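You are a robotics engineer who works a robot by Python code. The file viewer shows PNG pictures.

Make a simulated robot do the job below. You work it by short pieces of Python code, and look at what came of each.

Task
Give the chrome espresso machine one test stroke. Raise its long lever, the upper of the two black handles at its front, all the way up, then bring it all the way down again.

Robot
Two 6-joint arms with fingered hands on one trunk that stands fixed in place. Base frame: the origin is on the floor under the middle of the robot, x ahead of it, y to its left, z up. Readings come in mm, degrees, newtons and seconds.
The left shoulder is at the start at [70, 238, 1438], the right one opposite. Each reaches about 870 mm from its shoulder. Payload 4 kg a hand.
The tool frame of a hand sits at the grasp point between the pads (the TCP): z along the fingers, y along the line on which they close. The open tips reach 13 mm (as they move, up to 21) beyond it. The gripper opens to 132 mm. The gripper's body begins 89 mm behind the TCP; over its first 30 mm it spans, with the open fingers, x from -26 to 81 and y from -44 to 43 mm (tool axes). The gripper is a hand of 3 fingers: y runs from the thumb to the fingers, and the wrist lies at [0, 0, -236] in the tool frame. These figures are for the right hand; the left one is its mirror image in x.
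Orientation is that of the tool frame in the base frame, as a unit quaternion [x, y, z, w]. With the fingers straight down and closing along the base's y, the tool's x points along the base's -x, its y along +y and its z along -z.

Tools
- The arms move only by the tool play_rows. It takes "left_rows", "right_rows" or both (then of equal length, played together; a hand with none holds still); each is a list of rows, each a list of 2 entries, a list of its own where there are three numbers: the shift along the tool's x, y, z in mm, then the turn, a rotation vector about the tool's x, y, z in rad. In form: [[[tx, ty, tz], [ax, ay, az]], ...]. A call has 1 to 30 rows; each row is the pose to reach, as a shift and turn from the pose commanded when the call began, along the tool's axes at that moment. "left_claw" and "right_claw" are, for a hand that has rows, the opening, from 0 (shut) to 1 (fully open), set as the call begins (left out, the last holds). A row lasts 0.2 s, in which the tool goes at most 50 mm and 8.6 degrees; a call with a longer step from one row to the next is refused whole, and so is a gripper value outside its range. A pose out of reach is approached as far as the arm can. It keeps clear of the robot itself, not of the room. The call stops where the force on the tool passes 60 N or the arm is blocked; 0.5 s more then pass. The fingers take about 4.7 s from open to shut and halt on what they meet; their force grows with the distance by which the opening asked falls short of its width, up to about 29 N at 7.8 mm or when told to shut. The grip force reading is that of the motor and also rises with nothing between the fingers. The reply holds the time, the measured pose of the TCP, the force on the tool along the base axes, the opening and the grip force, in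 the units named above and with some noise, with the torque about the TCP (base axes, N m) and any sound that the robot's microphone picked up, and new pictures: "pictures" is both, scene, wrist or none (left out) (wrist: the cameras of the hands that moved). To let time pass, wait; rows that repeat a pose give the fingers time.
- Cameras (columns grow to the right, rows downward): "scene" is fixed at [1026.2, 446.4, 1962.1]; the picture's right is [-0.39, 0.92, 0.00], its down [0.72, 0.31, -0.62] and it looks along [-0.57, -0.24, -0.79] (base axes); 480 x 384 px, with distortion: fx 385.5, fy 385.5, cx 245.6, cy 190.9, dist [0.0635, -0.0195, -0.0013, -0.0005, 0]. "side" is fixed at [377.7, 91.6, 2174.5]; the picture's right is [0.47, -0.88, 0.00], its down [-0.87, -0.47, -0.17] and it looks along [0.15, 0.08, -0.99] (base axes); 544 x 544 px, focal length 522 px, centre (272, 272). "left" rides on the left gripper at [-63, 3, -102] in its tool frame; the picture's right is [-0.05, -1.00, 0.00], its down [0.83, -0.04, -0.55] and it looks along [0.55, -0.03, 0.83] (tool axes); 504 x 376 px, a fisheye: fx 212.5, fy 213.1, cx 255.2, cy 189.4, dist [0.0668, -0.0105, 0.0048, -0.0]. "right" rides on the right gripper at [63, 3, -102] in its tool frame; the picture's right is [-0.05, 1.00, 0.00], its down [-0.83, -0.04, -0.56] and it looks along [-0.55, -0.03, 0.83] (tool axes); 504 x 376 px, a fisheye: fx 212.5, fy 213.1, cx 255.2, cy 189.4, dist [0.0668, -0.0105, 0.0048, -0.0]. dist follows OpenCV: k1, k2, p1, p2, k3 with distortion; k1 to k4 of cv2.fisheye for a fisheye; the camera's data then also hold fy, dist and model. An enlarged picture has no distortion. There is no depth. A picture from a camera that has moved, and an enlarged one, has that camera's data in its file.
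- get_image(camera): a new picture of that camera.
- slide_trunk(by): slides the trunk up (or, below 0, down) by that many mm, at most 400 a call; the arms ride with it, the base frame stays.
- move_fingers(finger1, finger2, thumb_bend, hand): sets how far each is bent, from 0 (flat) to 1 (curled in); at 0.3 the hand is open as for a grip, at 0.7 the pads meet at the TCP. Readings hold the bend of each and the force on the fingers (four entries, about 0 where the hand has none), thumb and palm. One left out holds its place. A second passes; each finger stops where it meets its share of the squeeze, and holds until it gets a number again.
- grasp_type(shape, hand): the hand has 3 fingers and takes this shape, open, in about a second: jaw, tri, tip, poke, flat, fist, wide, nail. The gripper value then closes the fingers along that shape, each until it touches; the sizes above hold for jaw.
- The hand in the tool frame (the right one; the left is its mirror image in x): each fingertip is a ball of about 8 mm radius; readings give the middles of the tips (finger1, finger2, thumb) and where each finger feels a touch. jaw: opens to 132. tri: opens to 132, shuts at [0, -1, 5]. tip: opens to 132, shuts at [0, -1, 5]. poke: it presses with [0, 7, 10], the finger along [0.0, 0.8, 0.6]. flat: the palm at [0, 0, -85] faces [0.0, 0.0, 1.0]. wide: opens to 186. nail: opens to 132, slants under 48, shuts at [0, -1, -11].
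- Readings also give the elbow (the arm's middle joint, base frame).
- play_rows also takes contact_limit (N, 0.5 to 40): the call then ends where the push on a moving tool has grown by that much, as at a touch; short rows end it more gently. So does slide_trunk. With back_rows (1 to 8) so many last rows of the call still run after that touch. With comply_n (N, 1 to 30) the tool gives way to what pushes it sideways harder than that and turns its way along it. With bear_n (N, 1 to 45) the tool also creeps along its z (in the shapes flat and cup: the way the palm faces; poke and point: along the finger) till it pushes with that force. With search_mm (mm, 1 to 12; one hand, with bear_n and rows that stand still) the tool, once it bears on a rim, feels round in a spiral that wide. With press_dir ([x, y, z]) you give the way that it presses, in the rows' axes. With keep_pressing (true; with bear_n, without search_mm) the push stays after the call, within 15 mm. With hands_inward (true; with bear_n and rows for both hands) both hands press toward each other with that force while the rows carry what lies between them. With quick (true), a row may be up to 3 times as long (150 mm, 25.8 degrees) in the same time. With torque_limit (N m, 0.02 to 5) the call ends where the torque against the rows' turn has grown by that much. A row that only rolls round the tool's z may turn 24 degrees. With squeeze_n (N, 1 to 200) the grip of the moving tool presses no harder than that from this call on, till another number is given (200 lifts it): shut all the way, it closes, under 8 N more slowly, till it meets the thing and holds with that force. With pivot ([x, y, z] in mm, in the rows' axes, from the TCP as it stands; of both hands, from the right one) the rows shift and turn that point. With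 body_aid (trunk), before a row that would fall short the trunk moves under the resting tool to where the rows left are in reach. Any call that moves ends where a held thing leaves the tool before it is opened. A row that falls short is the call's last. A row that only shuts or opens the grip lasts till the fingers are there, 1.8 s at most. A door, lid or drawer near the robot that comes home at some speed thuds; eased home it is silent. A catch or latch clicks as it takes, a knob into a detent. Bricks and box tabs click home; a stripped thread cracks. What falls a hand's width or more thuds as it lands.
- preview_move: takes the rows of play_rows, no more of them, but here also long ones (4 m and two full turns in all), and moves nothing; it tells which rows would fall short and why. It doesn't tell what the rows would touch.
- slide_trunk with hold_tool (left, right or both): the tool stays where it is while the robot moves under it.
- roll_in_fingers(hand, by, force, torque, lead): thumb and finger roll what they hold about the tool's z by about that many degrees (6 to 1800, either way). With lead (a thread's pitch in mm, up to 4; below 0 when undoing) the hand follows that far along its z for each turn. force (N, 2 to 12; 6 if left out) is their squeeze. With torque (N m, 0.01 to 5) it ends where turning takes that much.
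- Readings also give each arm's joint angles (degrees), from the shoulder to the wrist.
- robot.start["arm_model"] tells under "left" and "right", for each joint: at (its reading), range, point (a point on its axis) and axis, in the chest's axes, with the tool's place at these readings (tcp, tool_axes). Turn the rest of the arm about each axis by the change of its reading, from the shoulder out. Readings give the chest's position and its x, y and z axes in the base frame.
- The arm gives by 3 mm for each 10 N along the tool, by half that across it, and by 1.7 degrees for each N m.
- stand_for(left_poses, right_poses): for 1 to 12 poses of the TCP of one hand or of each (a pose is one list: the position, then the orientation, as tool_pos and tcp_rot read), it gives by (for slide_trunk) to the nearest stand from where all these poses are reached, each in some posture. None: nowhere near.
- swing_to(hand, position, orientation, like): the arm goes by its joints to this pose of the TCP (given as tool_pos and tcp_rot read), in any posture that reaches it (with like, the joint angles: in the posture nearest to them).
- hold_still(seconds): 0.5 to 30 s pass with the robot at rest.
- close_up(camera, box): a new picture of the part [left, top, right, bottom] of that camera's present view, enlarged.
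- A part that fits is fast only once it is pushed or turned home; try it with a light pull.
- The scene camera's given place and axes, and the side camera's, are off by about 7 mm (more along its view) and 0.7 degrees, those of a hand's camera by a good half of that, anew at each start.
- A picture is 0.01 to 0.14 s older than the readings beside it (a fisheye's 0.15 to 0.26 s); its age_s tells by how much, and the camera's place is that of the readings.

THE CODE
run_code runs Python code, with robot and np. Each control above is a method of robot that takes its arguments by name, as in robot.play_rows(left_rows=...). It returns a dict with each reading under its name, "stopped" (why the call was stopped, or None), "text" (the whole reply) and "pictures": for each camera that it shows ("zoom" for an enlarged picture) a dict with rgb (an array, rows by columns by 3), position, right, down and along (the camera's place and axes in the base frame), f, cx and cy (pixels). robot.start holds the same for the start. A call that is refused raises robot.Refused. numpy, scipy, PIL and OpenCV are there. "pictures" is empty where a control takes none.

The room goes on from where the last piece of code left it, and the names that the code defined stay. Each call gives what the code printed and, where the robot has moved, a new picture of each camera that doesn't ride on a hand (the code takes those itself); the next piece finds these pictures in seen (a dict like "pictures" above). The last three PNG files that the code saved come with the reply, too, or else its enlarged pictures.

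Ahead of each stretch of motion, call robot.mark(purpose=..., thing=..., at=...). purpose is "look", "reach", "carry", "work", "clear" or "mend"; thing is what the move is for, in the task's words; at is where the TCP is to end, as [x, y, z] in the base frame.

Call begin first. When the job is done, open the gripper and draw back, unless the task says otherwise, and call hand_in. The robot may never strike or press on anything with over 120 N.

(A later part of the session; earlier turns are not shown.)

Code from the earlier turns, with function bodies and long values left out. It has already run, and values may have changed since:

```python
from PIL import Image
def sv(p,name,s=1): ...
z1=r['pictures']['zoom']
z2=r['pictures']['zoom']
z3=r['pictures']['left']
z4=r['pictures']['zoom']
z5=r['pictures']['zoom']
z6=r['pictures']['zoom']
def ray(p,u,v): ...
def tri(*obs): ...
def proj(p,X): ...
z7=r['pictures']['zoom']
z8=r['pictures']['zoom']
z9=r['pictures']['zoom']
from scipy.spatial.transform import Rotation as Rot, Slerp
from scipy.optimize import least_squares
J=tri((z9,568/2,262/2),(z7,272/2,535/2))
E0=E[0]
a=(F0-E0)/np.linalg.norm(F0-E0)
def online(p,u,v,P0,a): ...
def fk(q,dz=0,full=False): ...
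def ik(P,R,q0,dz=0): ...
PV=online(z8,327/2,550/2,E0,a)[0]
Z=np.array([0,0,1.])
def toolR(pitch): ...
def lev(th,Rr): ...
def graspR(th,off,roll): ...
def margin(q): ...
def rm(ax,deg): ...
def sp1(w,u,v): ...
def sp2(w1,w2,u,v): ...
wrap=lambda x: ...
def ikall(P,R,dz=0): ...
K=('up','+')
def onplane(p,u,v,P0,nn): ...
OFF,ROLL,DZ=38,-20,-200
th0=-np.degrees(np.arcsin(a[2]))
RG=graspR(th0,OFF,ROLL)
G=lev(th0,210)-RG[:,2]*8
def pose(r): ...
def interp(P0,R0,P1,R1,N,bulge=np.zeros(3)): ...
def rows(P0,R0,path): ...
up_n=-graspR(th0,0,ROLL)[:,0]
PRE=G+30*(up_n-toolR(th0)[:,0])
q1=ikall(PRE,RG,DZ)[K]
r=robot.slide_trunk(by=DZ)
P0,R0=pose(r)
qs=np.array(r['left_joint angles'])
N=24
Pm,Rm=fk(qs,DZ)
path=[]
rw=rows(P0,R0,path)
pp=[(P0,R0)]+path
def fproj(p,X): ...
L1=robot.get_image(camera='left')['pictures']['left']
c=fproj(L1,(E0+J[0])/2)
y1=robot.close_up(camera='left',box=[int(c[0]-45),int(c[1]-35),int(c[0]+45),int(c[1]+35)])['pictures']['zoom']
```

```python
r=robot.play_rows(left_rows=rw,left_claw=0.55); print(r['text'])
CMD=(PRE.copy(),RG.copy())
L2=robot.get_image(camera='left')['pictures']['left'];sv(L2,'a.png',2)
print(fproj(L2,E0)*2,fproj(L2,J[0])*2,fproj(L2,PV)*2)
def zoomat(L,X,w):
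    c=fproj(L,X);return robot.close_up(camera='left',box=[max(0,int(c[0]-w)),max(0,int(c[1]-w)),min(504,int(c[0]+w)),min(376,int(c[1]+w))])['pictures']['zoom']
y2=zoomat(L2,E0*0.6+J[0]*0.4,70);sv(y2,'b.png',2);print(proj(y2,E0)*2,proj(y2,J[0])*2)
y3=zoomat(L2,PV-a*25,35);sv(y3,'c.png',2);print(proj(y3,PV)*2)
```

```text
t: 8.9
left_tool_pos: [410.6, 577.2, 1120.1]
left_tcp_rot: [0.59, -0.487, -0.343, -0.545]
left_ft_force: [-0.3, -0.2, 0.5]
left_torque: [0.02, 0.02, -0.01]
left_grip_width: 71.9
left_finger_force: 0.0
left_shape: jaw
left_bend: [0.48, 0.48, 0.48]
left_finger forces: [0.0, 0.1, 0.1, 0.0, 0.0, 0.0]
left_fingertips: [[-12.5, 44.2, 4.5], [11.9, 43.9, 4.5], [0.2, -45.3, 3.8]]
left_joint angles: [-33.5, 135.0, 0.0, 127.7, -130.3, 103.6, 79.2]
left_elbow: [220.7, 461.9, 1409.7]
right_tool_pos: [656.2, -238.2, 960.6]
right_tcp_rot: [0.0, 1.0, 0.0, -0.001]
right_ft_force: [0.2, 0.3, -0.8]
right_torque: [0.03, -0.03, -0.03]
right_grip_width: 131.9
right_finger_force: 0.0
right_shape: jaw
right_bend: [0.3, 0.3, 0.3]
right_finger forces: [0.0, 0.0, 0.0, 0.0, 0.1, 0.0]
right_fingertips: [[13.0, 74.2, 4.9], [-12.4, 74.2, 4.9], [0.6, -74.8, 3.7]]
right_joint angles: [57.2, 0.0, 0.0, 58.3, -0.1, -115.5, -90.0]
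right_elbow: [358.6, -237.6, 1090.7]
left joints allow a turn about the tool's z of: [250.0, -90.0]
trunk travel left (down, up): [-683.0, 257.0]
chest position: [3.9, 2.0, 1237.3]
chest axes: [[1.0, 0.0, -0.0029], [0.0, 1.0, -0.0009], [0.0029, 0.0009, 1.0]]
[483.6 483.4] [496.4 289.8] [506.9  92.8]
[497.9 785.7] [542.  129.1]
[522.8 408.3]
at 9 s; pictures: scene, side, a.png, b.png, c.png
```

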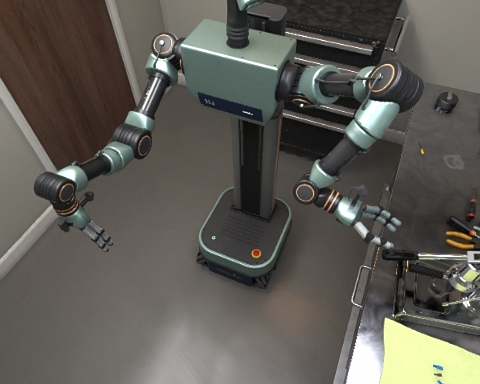

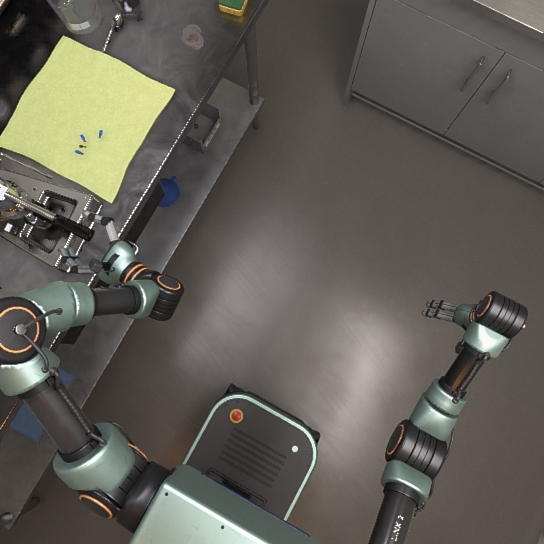

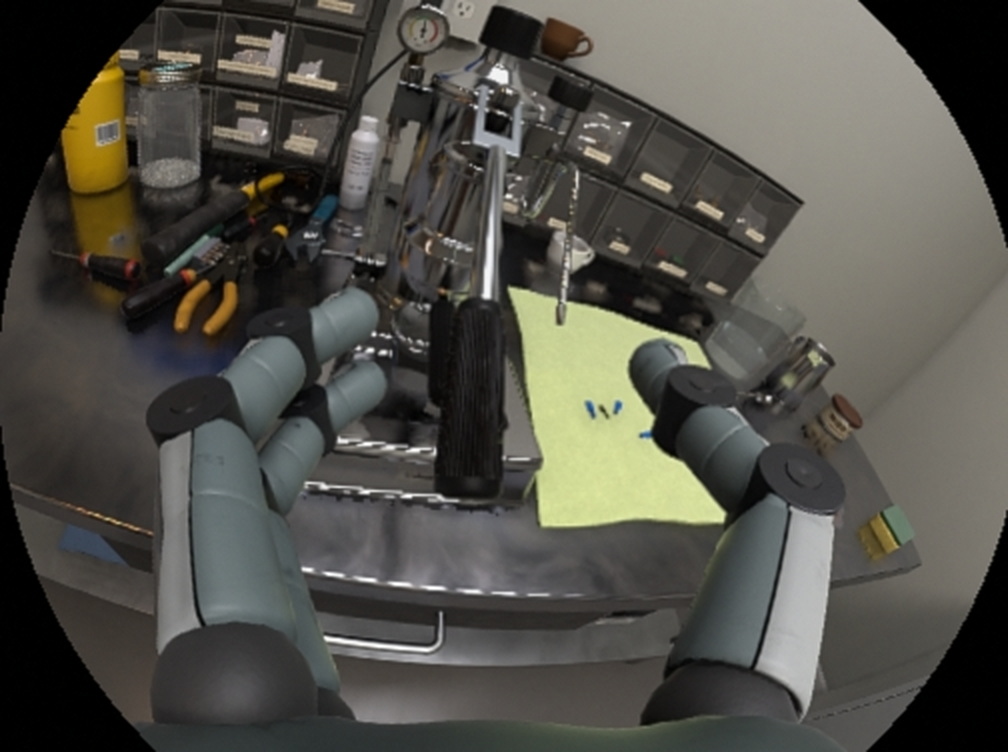

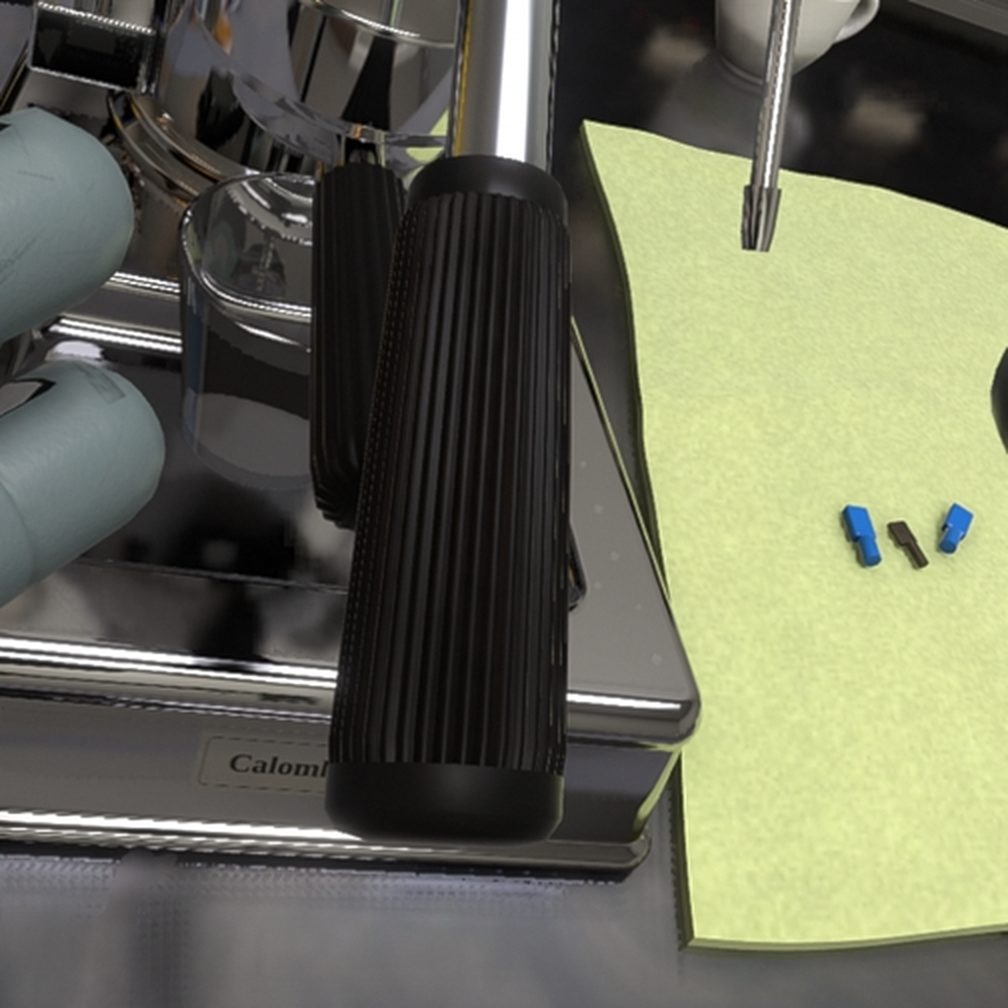

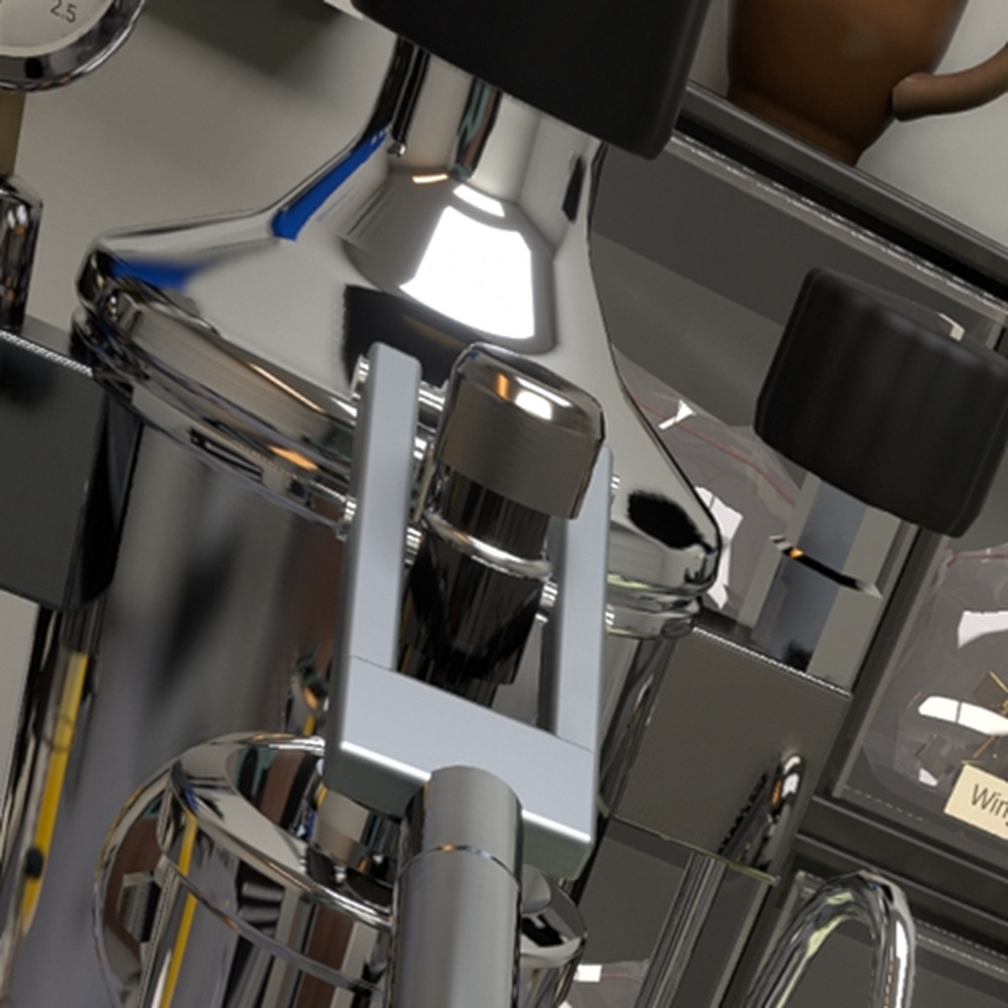

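```python
Pn,Rn=pose(r)
from PIL import ImageDraw
tips=[np.array(t) for t in ([-12,44.1,4.6],[12,44.1,4.6],[0,-45.2,3.9])]
ya=zoomat(L2,Pn+Rn@[0,44,4.5],40); yb=zoomat(L2,Pn+Rn@tips[2],30)
for p,nm,ts in ((ya,'a.png',tips[:2]),(yb,'b.png',tips[2:])):
    im=Image.fromarray(p['rgb'].astype('uint8')).resize((1008,1008),Image.LANCZOS);d=ImageDraw.Draw(im)
    for t in ts:
        X=Pn+Rn@t;v=X-p['position'];v/=np.linalg.norm(v);e1=np.cross(v,Z);e1/=np.linalg.norm(e1);e2=np.cross(v,e1)
        for an in np.linspace(0,6.28,60):
            c=proj(p,X+8*(e1*np.cos(an)+e2*np.sin(an)))*2;d.ellipse([c[0]-2,c[1]-2,c[0]+2,c[1]+2],fill='red')
        print(proj(p,X)*2)
    im.save(nm)
```

```text
[517.1 319. ]
[582.5 713.7]
[476.8 517.5]
at 9 s; pictures: a.png, b.png
```

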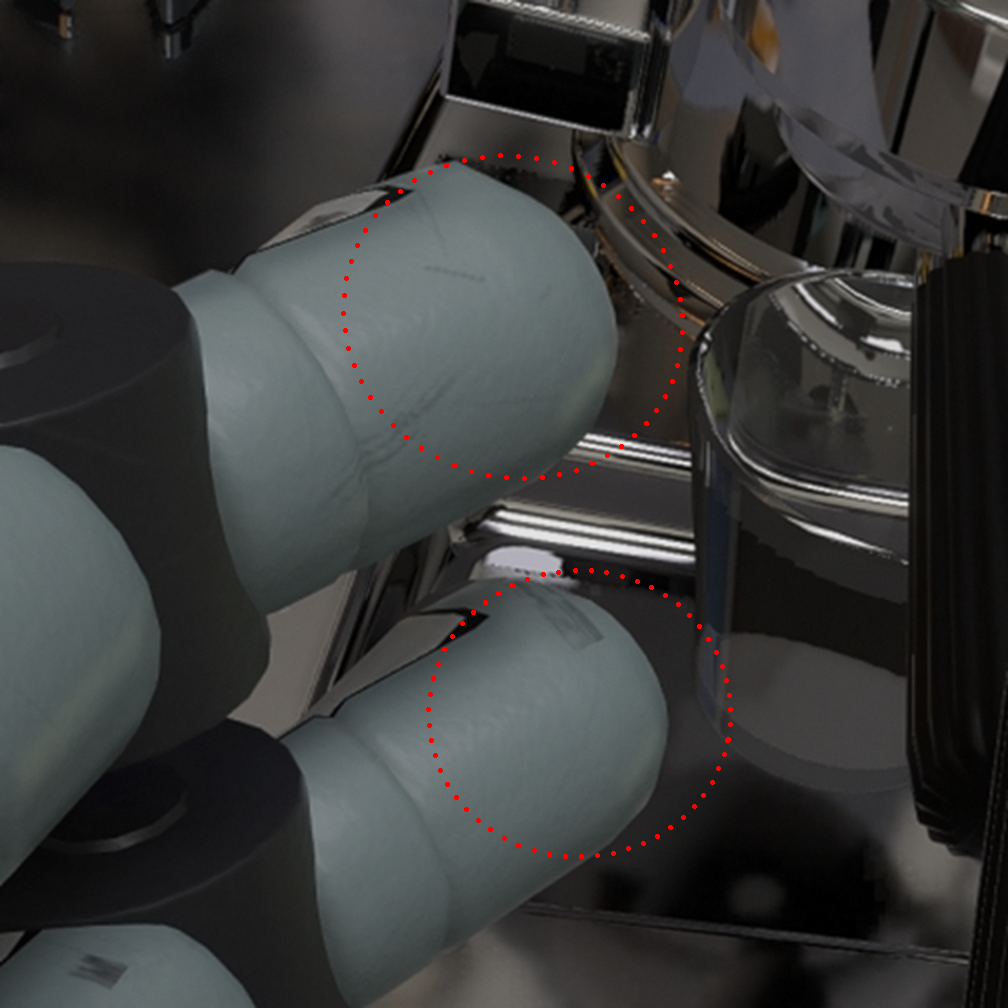

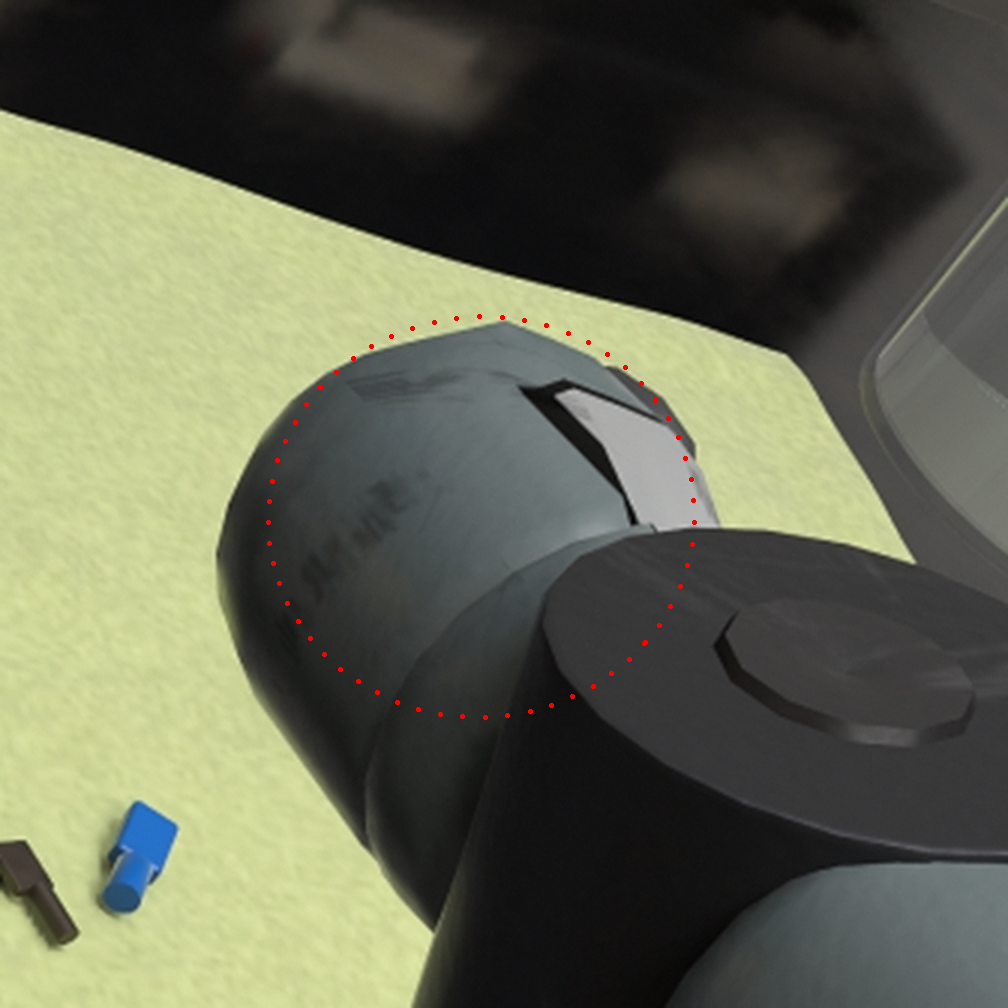

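```python
obs={'fk-':[(z6,682,225),(z5,803,659),(z8,876,650),(y3,342,748)],
'fk+':[(z6,682,368),(z5,755,534),(z8,783,409),(y3,591,838)],
'rp-':[(z8,397,688),(y3,357,378)],'rp+':[(z8,258,411),(y3,618,487)],
'pp-':[(z8,590,679),(y3,346,515)],'pp+':[(z8,462,405),(y3,611,620),(z6,932,388)],
'cl':[(z1,296,624),(z2,870,490),(z4,905,611),(y2,692,937)],'cl2':[(z4,528,598),(z5,423,183),(y2,584,121)],
'b1':[(z4,720,479),(z2,616,96),(y2,861,533)],'b2':[(z4,711,446),(z2,640,50),(y2,906,541)],'b3':[(z4,688,404),(y2,955,526)],
'wand':[(z1,656,536),(z2,406,294),(z5,932,241),(y2,755,249)],'lamp':[(z1,758,594),(z2,268,382),(z5,899,399)],
'E':[(z9,103,253),(z7,822,513),(y1,918,583),(y2,444,818),(z2,718,746)],'J':[(z9,568,262),(z7,272,535),(y1,268,608),(y2,489,190),(z2,426,610)]}
names=list(obs)
def cid(p): return 1 if abs(p['position'][0]-1026.2)<1 else 2 if abs(p['position'][2]-2174.5)<1 else 0
def adj(p,c):
    B=np.c_[p['right'],p['down'],p['along']];B2=B@Rot.from_rotvec(np.radians(c[3:])).as_matrix()
    q=dict(p);q.update(position=p['position']+B@c[:3],right=B2[:,0],down=B2[:,1],along=B2[:,2]);return q
X0=np.array([tri(*[(p,u/2,v/2) for p,u,v in obs[k]])[0] for k in names])
tobs=[(ya,455,328,Pn+Rn@tips[0]),(ya,522,722,Pn+Rn@tips[1]),(yb,440,555,Pn+Rn@tips[2])]
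def f(x):
    C=x[:18].reshape(3,6);X=x[18:].reshape(-1,3);o=[]
    for k,Xi in zip(names,X):
        for p,u,v in obs[k]:
            oo,d=ray(adj(p,C[cid(p)]),u/2,v/2);o+=list(np.cross(Xi-oo,d)/(1.2 if k in 'EJ' else .6))
    for p,u,v,Xi in tobs:
        oo,d=ray(adj(p,C[0]),u/2,v/2);o+=list(np.cross(Xi-oo,d)/.9)
    o+=list(C[0]/[2.5,2.5,3,.25,.25,.25])+list(C[1]/[4,4,7,.45,.45,.45])+list(C[2]/[4,4,7,.45,.45,.45])
    return np.array(o)
s=least_squares(f,np.r_[np.zeros(18),X0.ravel()]);CC=s.x[:18].reshape(3,6);XX=dict(zip(names,s.x[18:].reshape(-1,3)))
print(np.round(CC,2).tolist(),np.sqrt(np.mean(s.fun**2)))
for k in names: print(k,XX[k])
PV=(XX['rp-']+XX['rp+'])/2;PPn=(XX['pp-']+XX['pp+'])/2;E0=XX['E'];a=PV-E0;print('PV',PV,'piston',PPn,np.linalg.norm(a));a/=np.linalg.norm(a)
print(np.degrees(np.arcsin(a[2])),np.degrees(np.arctan2(-a[0],a[1])), 'J off axis',np.cross(XX['J']-E0,a))
```

```text
[[2.71, -1.1, 2.64, -0.08, -0.15, -0.07], [-1.33, -1.21, -3.77, -0.11, -0.2, 0.35], [-3.88, 0.09, -1.34, -0.1, -0.22, -0.01]] 0.4237399972135665
fk- [ 395.   747.4 1132.7]
fk+ [ 423.6  749.3 1132.8]
rp- [ 389.3  798.6 1156.3]
rp+ [ 421.2  800.2 1157.1]
pp- [ 390.8  779.2 1146.9]
pp+ [ 422.7  781.8 1147.3]
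cl [525.3 641.5 902. ]
cl2 [518.  988.3 899.3]
b1 [601.  785.1 903.1]
b2 [619.  787.  902.1]
b3 [639.8 797.  903.6]
wand [ 496.2  739.2 1028.9]
lamp [460.1 806.2 949.3]
E [ 422.8  579.1 1042.4]
J [ 416.4  657.6 1081.7]
PV [ 405.3  799.4 1156.7] piston [ 406.7  780.5 1147.1] 248.79227260528455
27.345394834438878 4.55651314804932 J off axis [ 1.3  0.2 -0.2]
at 9 s; pictures: none, as the robot has not moved
```

```python
h=np.array([a[0],a[1],0]);h/=np.linalg.norm(h); n=np.cross(Z,h); th0=-np.degrees(np.arcsin(a[2]))
RAD=210
RG=graspR(th0,OFF,ROLL); G=lev(th0,RAD)-RG[:,2]*4.3+RG[:,1]*0.0
print(G,ikall(G,RG,DZ)[K])
robot.mark(purpose='reach',thing='long lever of the espresso machine',at=G.tolist())
rw=rows(*CMD,interp(*CMD,G,RG,8))
r=robot.play_rows(left_rows=rw,left_claw=0.36);CMD=(G.copy(),RG.copy())
def show(r):
    print('\n'.join(l for l in r['text'].split('\n') if not l.startswith(('right','chest ax','trunk','left_shape','left_elbow'))))
show(r)
L3=robot.get_image(camera='left')['pictures']['left'];sv(L3,'a.png',2)
sv(robot.close_up(camera='scene',box=[350,210,450,290])['pictures']['zoom'],'b.png',2)
La=adj(L3,CC[0]);print(fproj(La,E0)*2,fproj(La,XX['J'])*2,fproj(La,lev(th0,RAD))*2)
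```

```text
[ 419.5  609.2 1060.9] [ -46.7  133.8    0.   118.9 -136.2   99.3   84. ]
t: 10.8
left_tool_pos: [417.1, 606.7, 1062.3]
left_tcp_rot: [0.581, -0.487, -0.347, -0.552]
left_ft_force: [-0.4, -0.4, 0.9]
left_torque: [0.0, -0.01, 0.01]
left_grip_width: 47.5
left_finger_force: 0.0
left_bend: [0.56, 0.56, 0.56]
left_finger forces: [0.1, 0.0, 0.0, 0.1, 0.0, 0.0]
left_fingertips: [[-12.0, 30.9, 4.7], [12.6, 30.9, 5.4], [0.2, -33.1, 4.1]]
left_joint angles: [-45.8, 132.9, 0.0, 120.3, -136.9, 100.8, 83.9]
left joints allow a turn about the tool's z of: [250.0, -80.0]
chest position: [4.4, 1.9, 1237.3]
[502.2 496.1] [510. 225.] [507.  358.9]
at 11 s; pictures: scene, side, a.png, b.png
```

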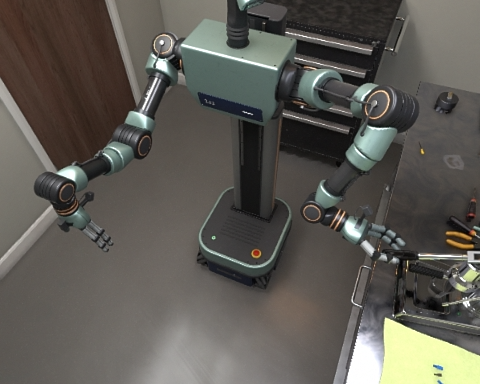

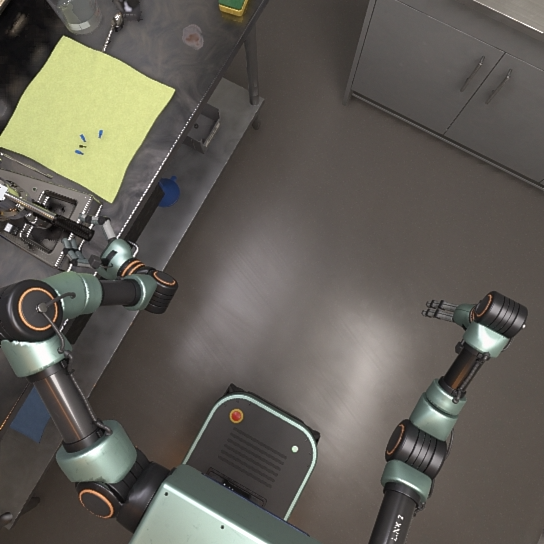

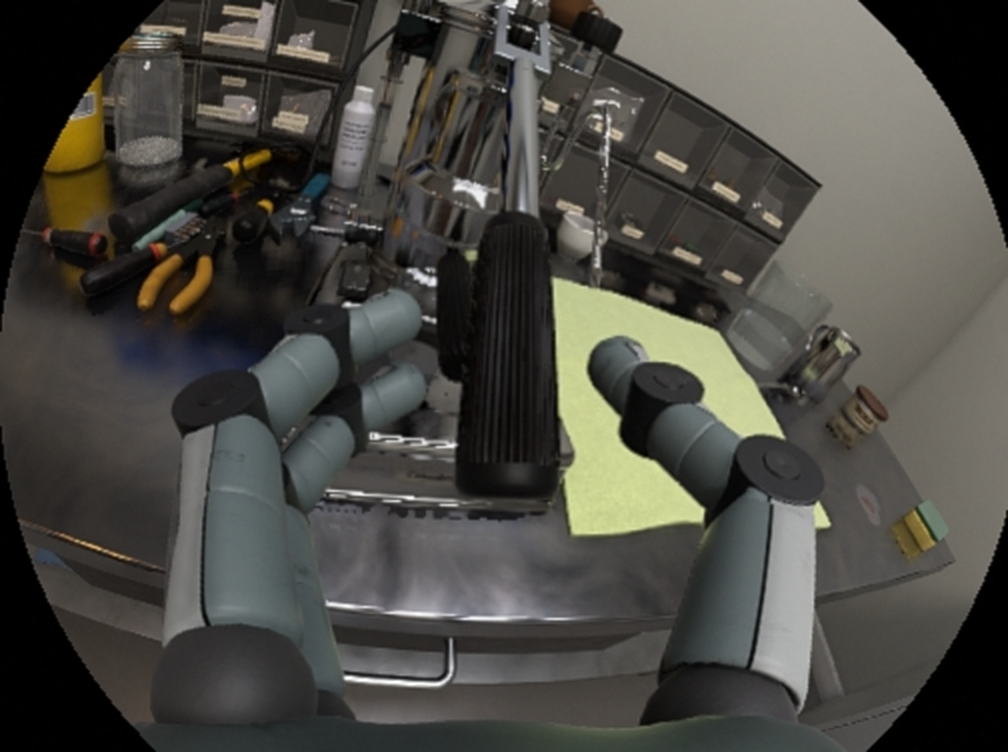

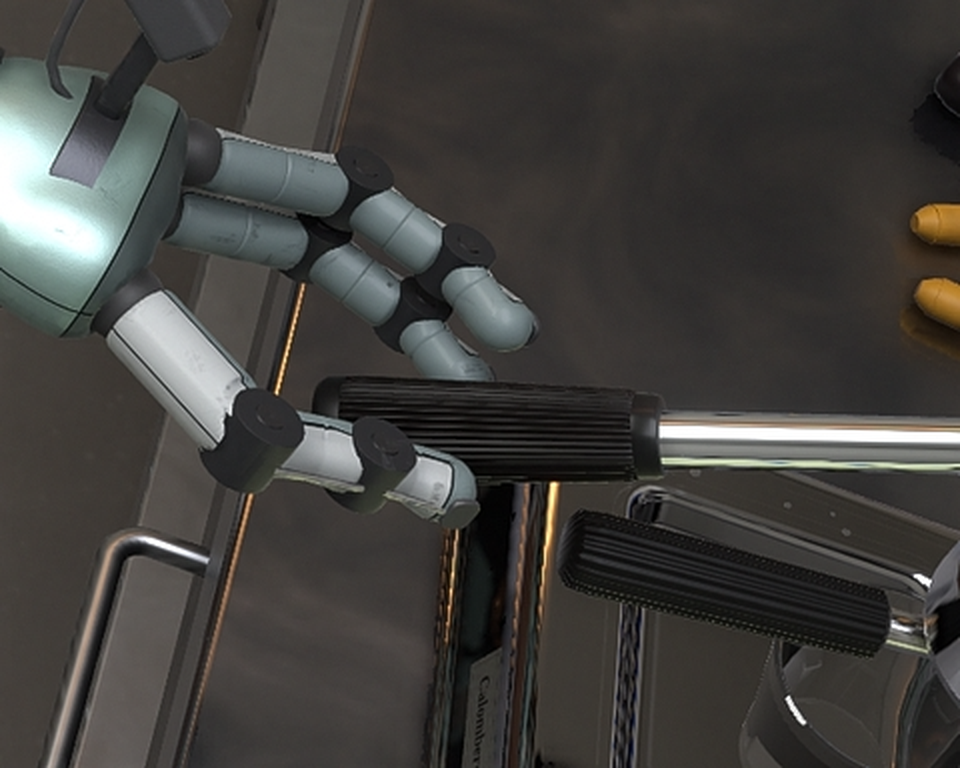

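```python
rr=robot.get_image(camera='left');L=rr['pictures']['left'];print(rr['text'][:600])
Ps,Rs=pose(robot.start);B0=np.c_[z3['right'],z3['down'],z3['along']];Btool=Rs.T@B0;ctool=Rs.T@(z3['position']-Ps)
def campose(L):
    R=np.c_[L['right'],L['down'],L['along']]@Btool.T;return L['position']-R@ctool,R
P,R=campose(L);print(P,G,R.T@(lev(th0,RAD)-P),R.T@a*100,np.degrees(Rot.from_matrix(RG.T@R).as_rotvec()))
```

```text
taken
[ 417.5  607.2 1062.1] [ 419.5  609.2 1060.9] [ 1.4 -1.3  6.8] [-61.5   0.3  78.9] [ 0.1 -0.1  0.1]
at 11 s; pictures: none, as the robot has not moved
```

```python
dG=(G-P)*0.9
robot.mark(purpose='reach',thing='long lever of the espresso machine',at=G.tolist())
rw=rows(*CMD,[(G+dG*s,RG) for s in (.5,.85,1,1,1,1,1)])
r=robot.play_rows(left_rows=rw,left_claw=0.0);CMD=(G+dG,RG.copy());show(r)
L4=robot.get_image(camera='left')['pictures']['left'];sv(L4,'a.png',2)
sv(robot.close_up(camera='scene',box=[350,210,450,290])['pictures']['zoom'],'b.png',2)
P,R=campose(L4);print(P,R.T@(lev(th0,RAD)-P))
```

```text
t: 13.2
left_tool_pos: [419.3, 609.6, 1059.4]
left_tcp_rot: [0.582, -0.485, -0.348, -0.552]
left_ft_force: [-1.5, 3.2, 1.9]
left_mean force: [-0.24, 0.47, 0.25]
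left_torque: [0.02, -0.07, 0.03]
left_grip_width: 22.5
left_finger_force: 28.9
left_bend: [0.66, 0.66, 0.62]
left_finger forces: [12.3, 13.7, 0.0, 0.1, 25.5, 0.1]
left_fingertips: [[-12.2, 14.6, 4.4], [11.5, 16.7, 5.0], [-0.2, -20.9, 2.8]]
left_touch: [[-9.7, 9.7, 4.8], [10.2, 10.6, 2.9], [0.1, -16.8, 4.6]]
left_joint angles: [-46.3, 133.3, 0.0, 119.6, -136.7, 100.3, 84.1]
left joints allow a turn about the tool's z of: [250.0, -80.0]
chest position: [4.9, 1.9, 1238.4]
[ 419.5  609.6 1060.1] [-0.7 -0.3  3.8]
at 13 s; pictures: scene, side, a.png, b.png
```

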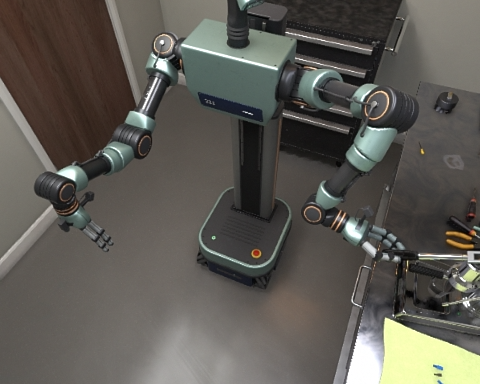

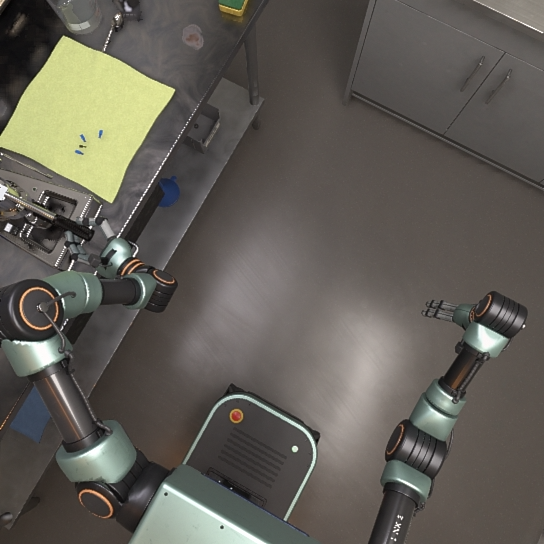

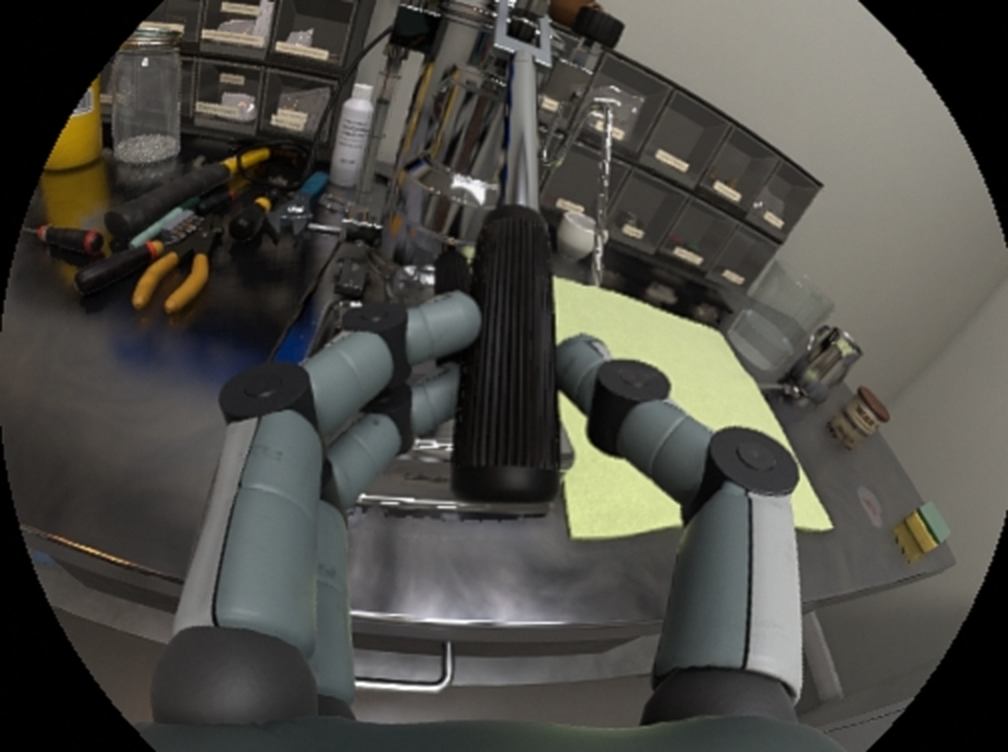

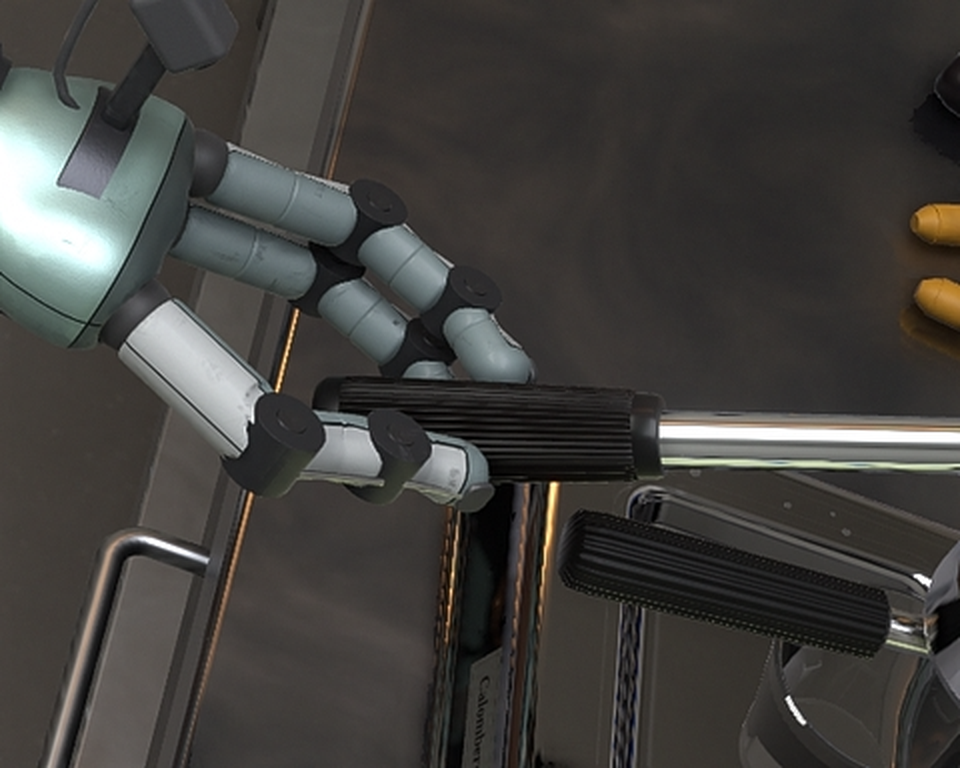

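```python
def arc(th,off):
    R=graspR(th,OFF,ROLL);return lev(th,RAD)-R[:,2]*4.3+off,R
def state(r):
    P,R=pose(r);X=P+R[:,2]*4.3-PV;th=np.degrees(np.arctan2(X[2],-X@h));T=toolR(th);F=np.array(r['left_ft_force'])
    Fm=np.array(r.get('left_mean force',F))
    print(f"t {r['t']} th {th:.1f} rad {np.hypot(X[2],X@h):.1f} side {X@n:.1f} | F up-tangent {-F@T[:,0]:.1f} inward {F@T[:,2]:.1f} side {F@n:.1f} | stopped {r['stopped']}")
    return th
print(robot.preview_move(left_rows=rows(*CMD,[arc(t,dG*.5) for t in np.linspace(th0,62,19)[1:]]))['text'])
ths=np.linspace(th0,0,21)[1:]
path=[arc(t,dG*(1-0.5*min(1,(i+1)/6))) for i,t in enumerate(ths)]
robot.mark(purpose='work',thing='long lever of the espresso machine',at=path[-1][0].tolist())
r=robot.play_rows(left_rows=rows(*CMD,path),contact_limit=20);show(r);th=state(r)
if not r['stopped']: CMD=path[-1]
L5=robot.get_image(camera='left')['pictures']['left'];sv(L5,'a.png',2)
sv(robot.close_up(camera='scene',box=[360,220,480,340])['pictures']['zoom'],'b.png',2)
```

```text
left hand would fall short: row 18 (row 18: the arm is stretched; short by 17.0 mm and 5.0 degrees; the last pose is in reach with the trunk moved by 50.0 mm; with body_aid the robot looks for a place from which the rows are in reach)
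left fingertips at the last pose, as now bent (base frame): [[395.0, 706.0, 1338.0], [402.0, 683.0, 1341.0], [431.0, 708.0, 1347.0]]
t: 17.7
left_tool_pos: [421.9, 587.5, 1156.7]
left_tcp_rot: [0.702, -0.543, -0.211, -0.409]
left_ft_force: [0.0, 4.8, -2.5]
left_torque: [0.04, -0.04, 0.1]
left_grip_width: 21.9
left_finger_force: 28.9
left_bend: [0.66, 0.65, 0.62]
left_finger forces: [13.2, 14.1, 0.0, 0.1, 25.1, 0.1]
left_fingertips: [[-11.6, 14.9, 4.8], [11.5, 16.7, 5.0], [-0.2, -20.9, 2.8]]
left_touch: [[-10.1, 8.9, 5.7], [10.1, 11.8, 3.6], [1.5, -14.5, 3.6]]
left_joint angles: [-2.5, 114.3, 0.0, 123.4, -121.2, 97.4, 49.6]
left joints allow a turn about the tool's z of: [220.0, -120.0]
chest position: [4.3, 3.3, 1238.1]
t 17.7 th -0.7 rad 209.2 side -0.7 | F up-tangent -2.6 inward 4.8 side -0.4 | stopped None
at 18 s; pictures: scene, side, a.png, b.png
```

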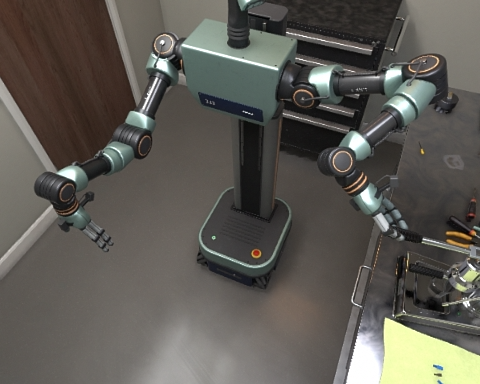

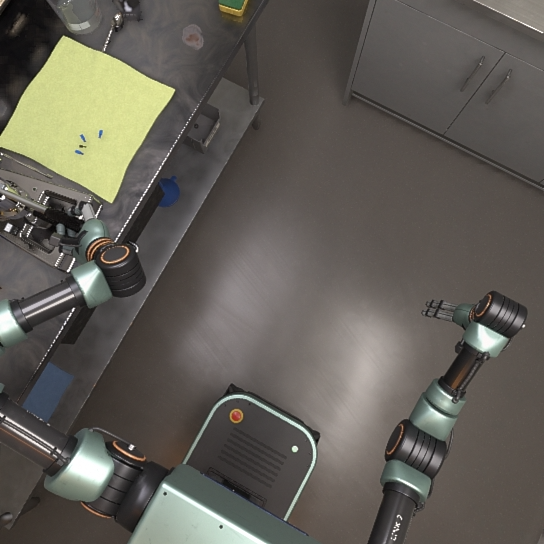

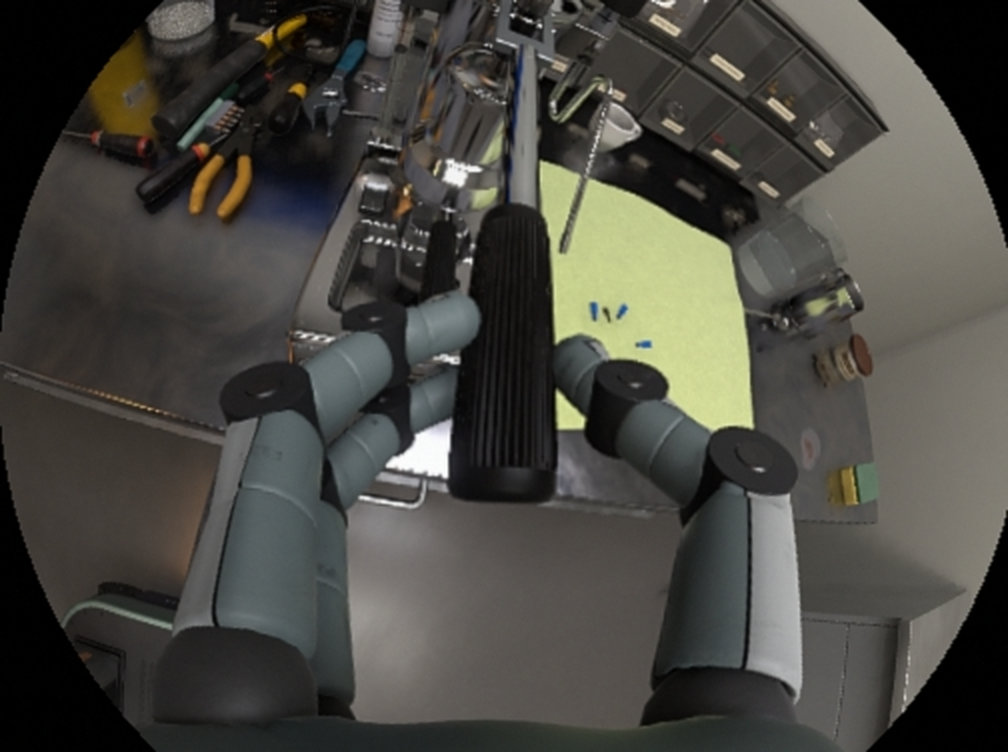

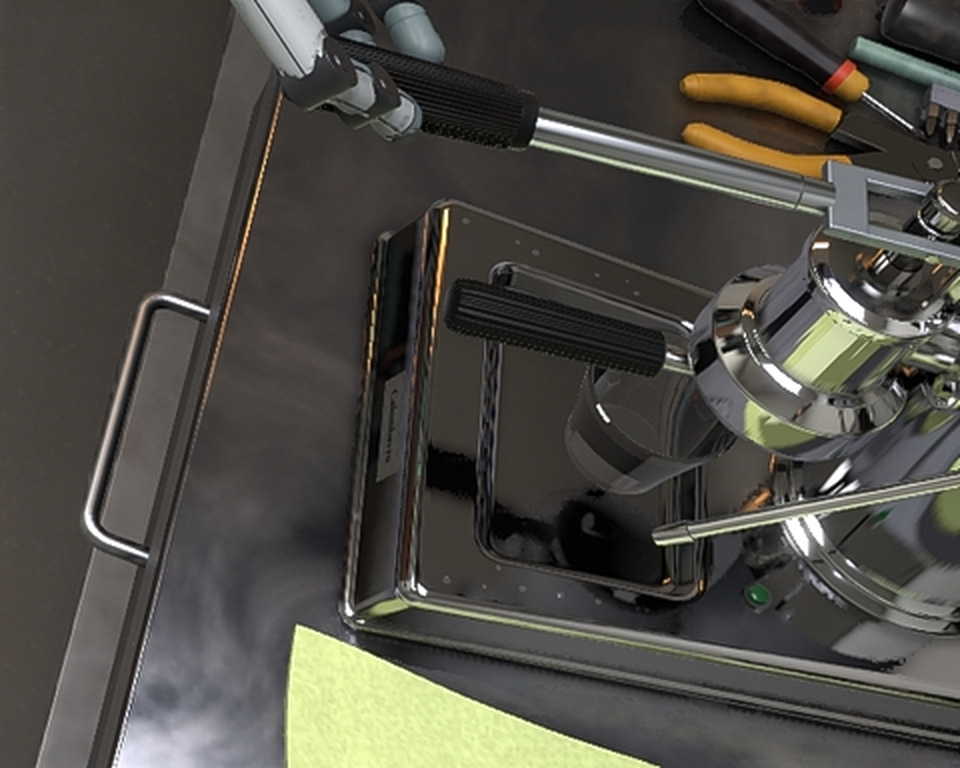

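```python
ths=np.linspace(0,54,31)[1:]
path=[arc(t,dG*0.5+toolR(t)[:,2]*0.5) for t in ths]
robot.mark(purpose='work',thing='long lever of the espresso machine',at=path[-1][0].tolist())
r=robot.play_rows(left_rows=rows(*CMD,path),contact_limit=6);show(r);th=state(r)
if not r['stopped']: CMD=path[-1]
L6=robot.get_image(camera='left')['pictures']['left'];sv(L6,'a.png',2)
s6=robot.close_up(camera='scene',box=[360,220,480,340])['pictures']['zoom'];sv(s6,'b.png',2)
```

```text
t: 20.1
left_tool_pos: [420.5, 591.3, 1198.7]
left_tcp_rot: [0.74, -0.556, -0.155, -0.345]
left_ft_force: [-2.1, 1.6, 0.9]
left_torque: [0.02, -0.04, 0.09]
left_grip_width: 21.7
left_finger_force: 28.9
left_bend: [0.66, 0.65, 0.62]
left_finger forces: [13.9, 14.6, 0.1, 0.1, 26.8, 0.0]
left_fingertips: [[-11.6, 14.9, 4.8], [11.5, 16.7, 5.0], [-0.2, -20.9, 2.8]]
left_touch: [[-9.7, 9.7, 6.8], [9.9, 11.2, 4.0], [1.0, -15.4, 3.6]]
left_joint angles: [8.0, 114.2, 0.0, 116.0, -108.6, 95.2, 38.9]
left joints allow a turn about the tool's z of: [210.0, -130.0]
chest position: [2.3, 1.5, 1238.2]
stopped in row 7 (left hand): the force on the tool changed by as much as was asked; the commanded pose now lies on the row's line, as far along as the tool got
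t 20.1 th 10.7 rad 209.4 side 0.5 | F up-tangent 1.2 inward 1.6 side 2.0 | stopped stopped in row 7 (left hand): the force on the tool changed by as much as was asked; the commanded pose now lies on the row's line, as far along as the tool got
at 20 s; pictures: scene, side, a.png, b.png
```

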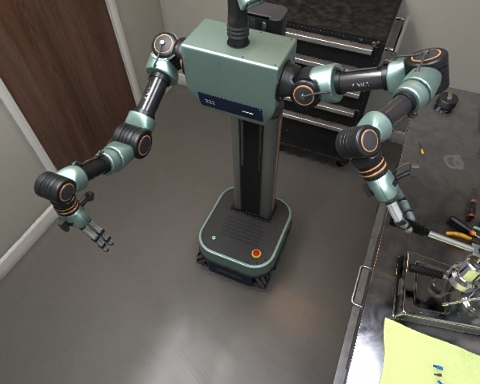

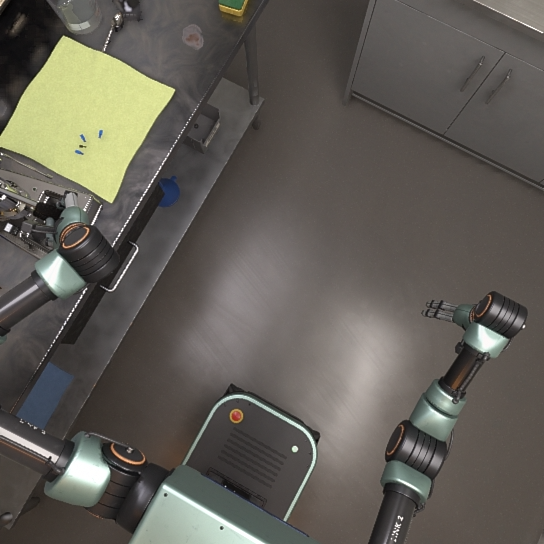

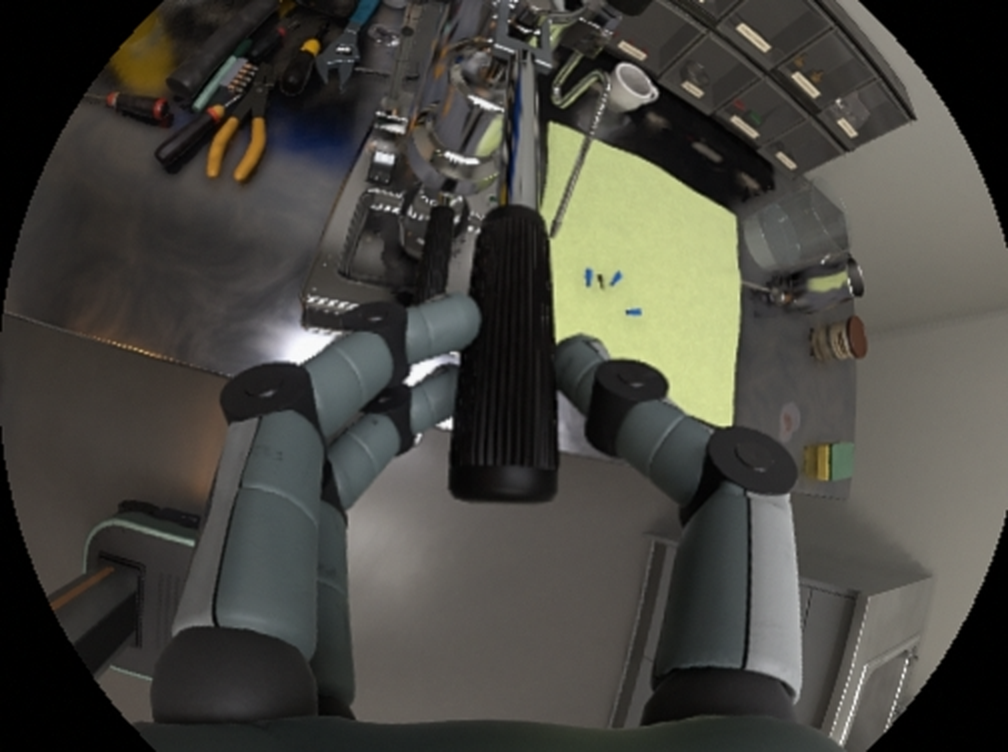

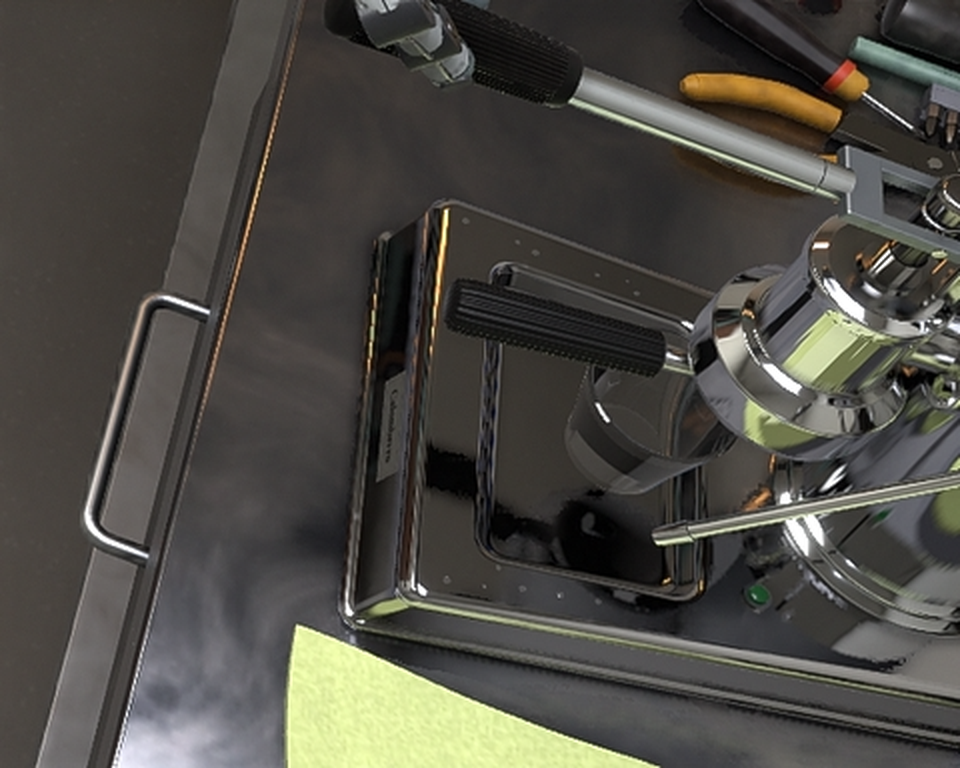

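```python
offf=lambda t: dG*0.5+toolR(t)[:,2]*0.5
CMD=arc(10.8,offf(10.8))
ths=np.linspace(10.8,54,31)[1:]
path=[arc(t,offf(t)) for t in ths]
robot.mark(purpose='work',thing='long lever of the espresso machine',at=path[-1][0].tolist())
r=robot.play_rows(left_rows=rows(*CMD,path),contact_limit=10);show(r);th=state(r)
if not r['stopped']: CMD=path[-1]
L6=robot.get_image(camera='left')['pictures']['left'];sv(L6,'a.png',2)
s7=robot.close_up(camera='scene',box=[360,220,480,340])['pictures']['zoom'];sv(s7,'b.png',2)
s8=robot.close_up(camera='scene',box=[380,170,480,280])['pictures']['zoom'];sv(s8,'c.png',2)
```

```text
t: 27.1
left_tool_pos: [415.6, 667.2, 1324.9]
left_tcp_rot: [0.817, -0.567, 0.074, -0.077]
left_ft_force: [-2.2, -3.2, -2.8]
left_torque: [0.07, -0.05, 0.14]
left_grip_width: 20.3
left_finger_force: 28.7
left_bend: [0.66, 0.65, 0.62]
left_finger forces: [14.1, 16.8, 0.0, 0.0, 25.7, 0.0]
left_fingertips: [[-11.6, 14.9, 4.8], [12.3, 16.1, 6.0], [0.9, -21.6, 3.6]]
left_touch: [[-10.0, 10.5, 5.2], [10.0, 11.0, 4.0], [0.6, -15.6, 4.9]]
left_joint angles: [-6.7, 129.9, 0.0, 50.0, -49.3, 96.9, -9.9]
left joints allow a turn about the tool's z of: [160.0, -180.0]
chest position: [3.3, 1.5, 1236.9]
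stopped in row 30 (left hand): the force on the tool changed by as much as was asked; the commanded pose now lies on the row's line, as far along as the tool got
t 27.1 th 51.1 rad 210.8 side -0.7 | F up-tangent -4.1 inward 0.3 side 2.4 | stopped stopped in row 30 (left hand): the force on the tool changed by as much as was asked; the commanded pose now lies on the row's line, as far along as the tool got
at 27 s; pictures: scene, side, a.png, b.png, c.png
```

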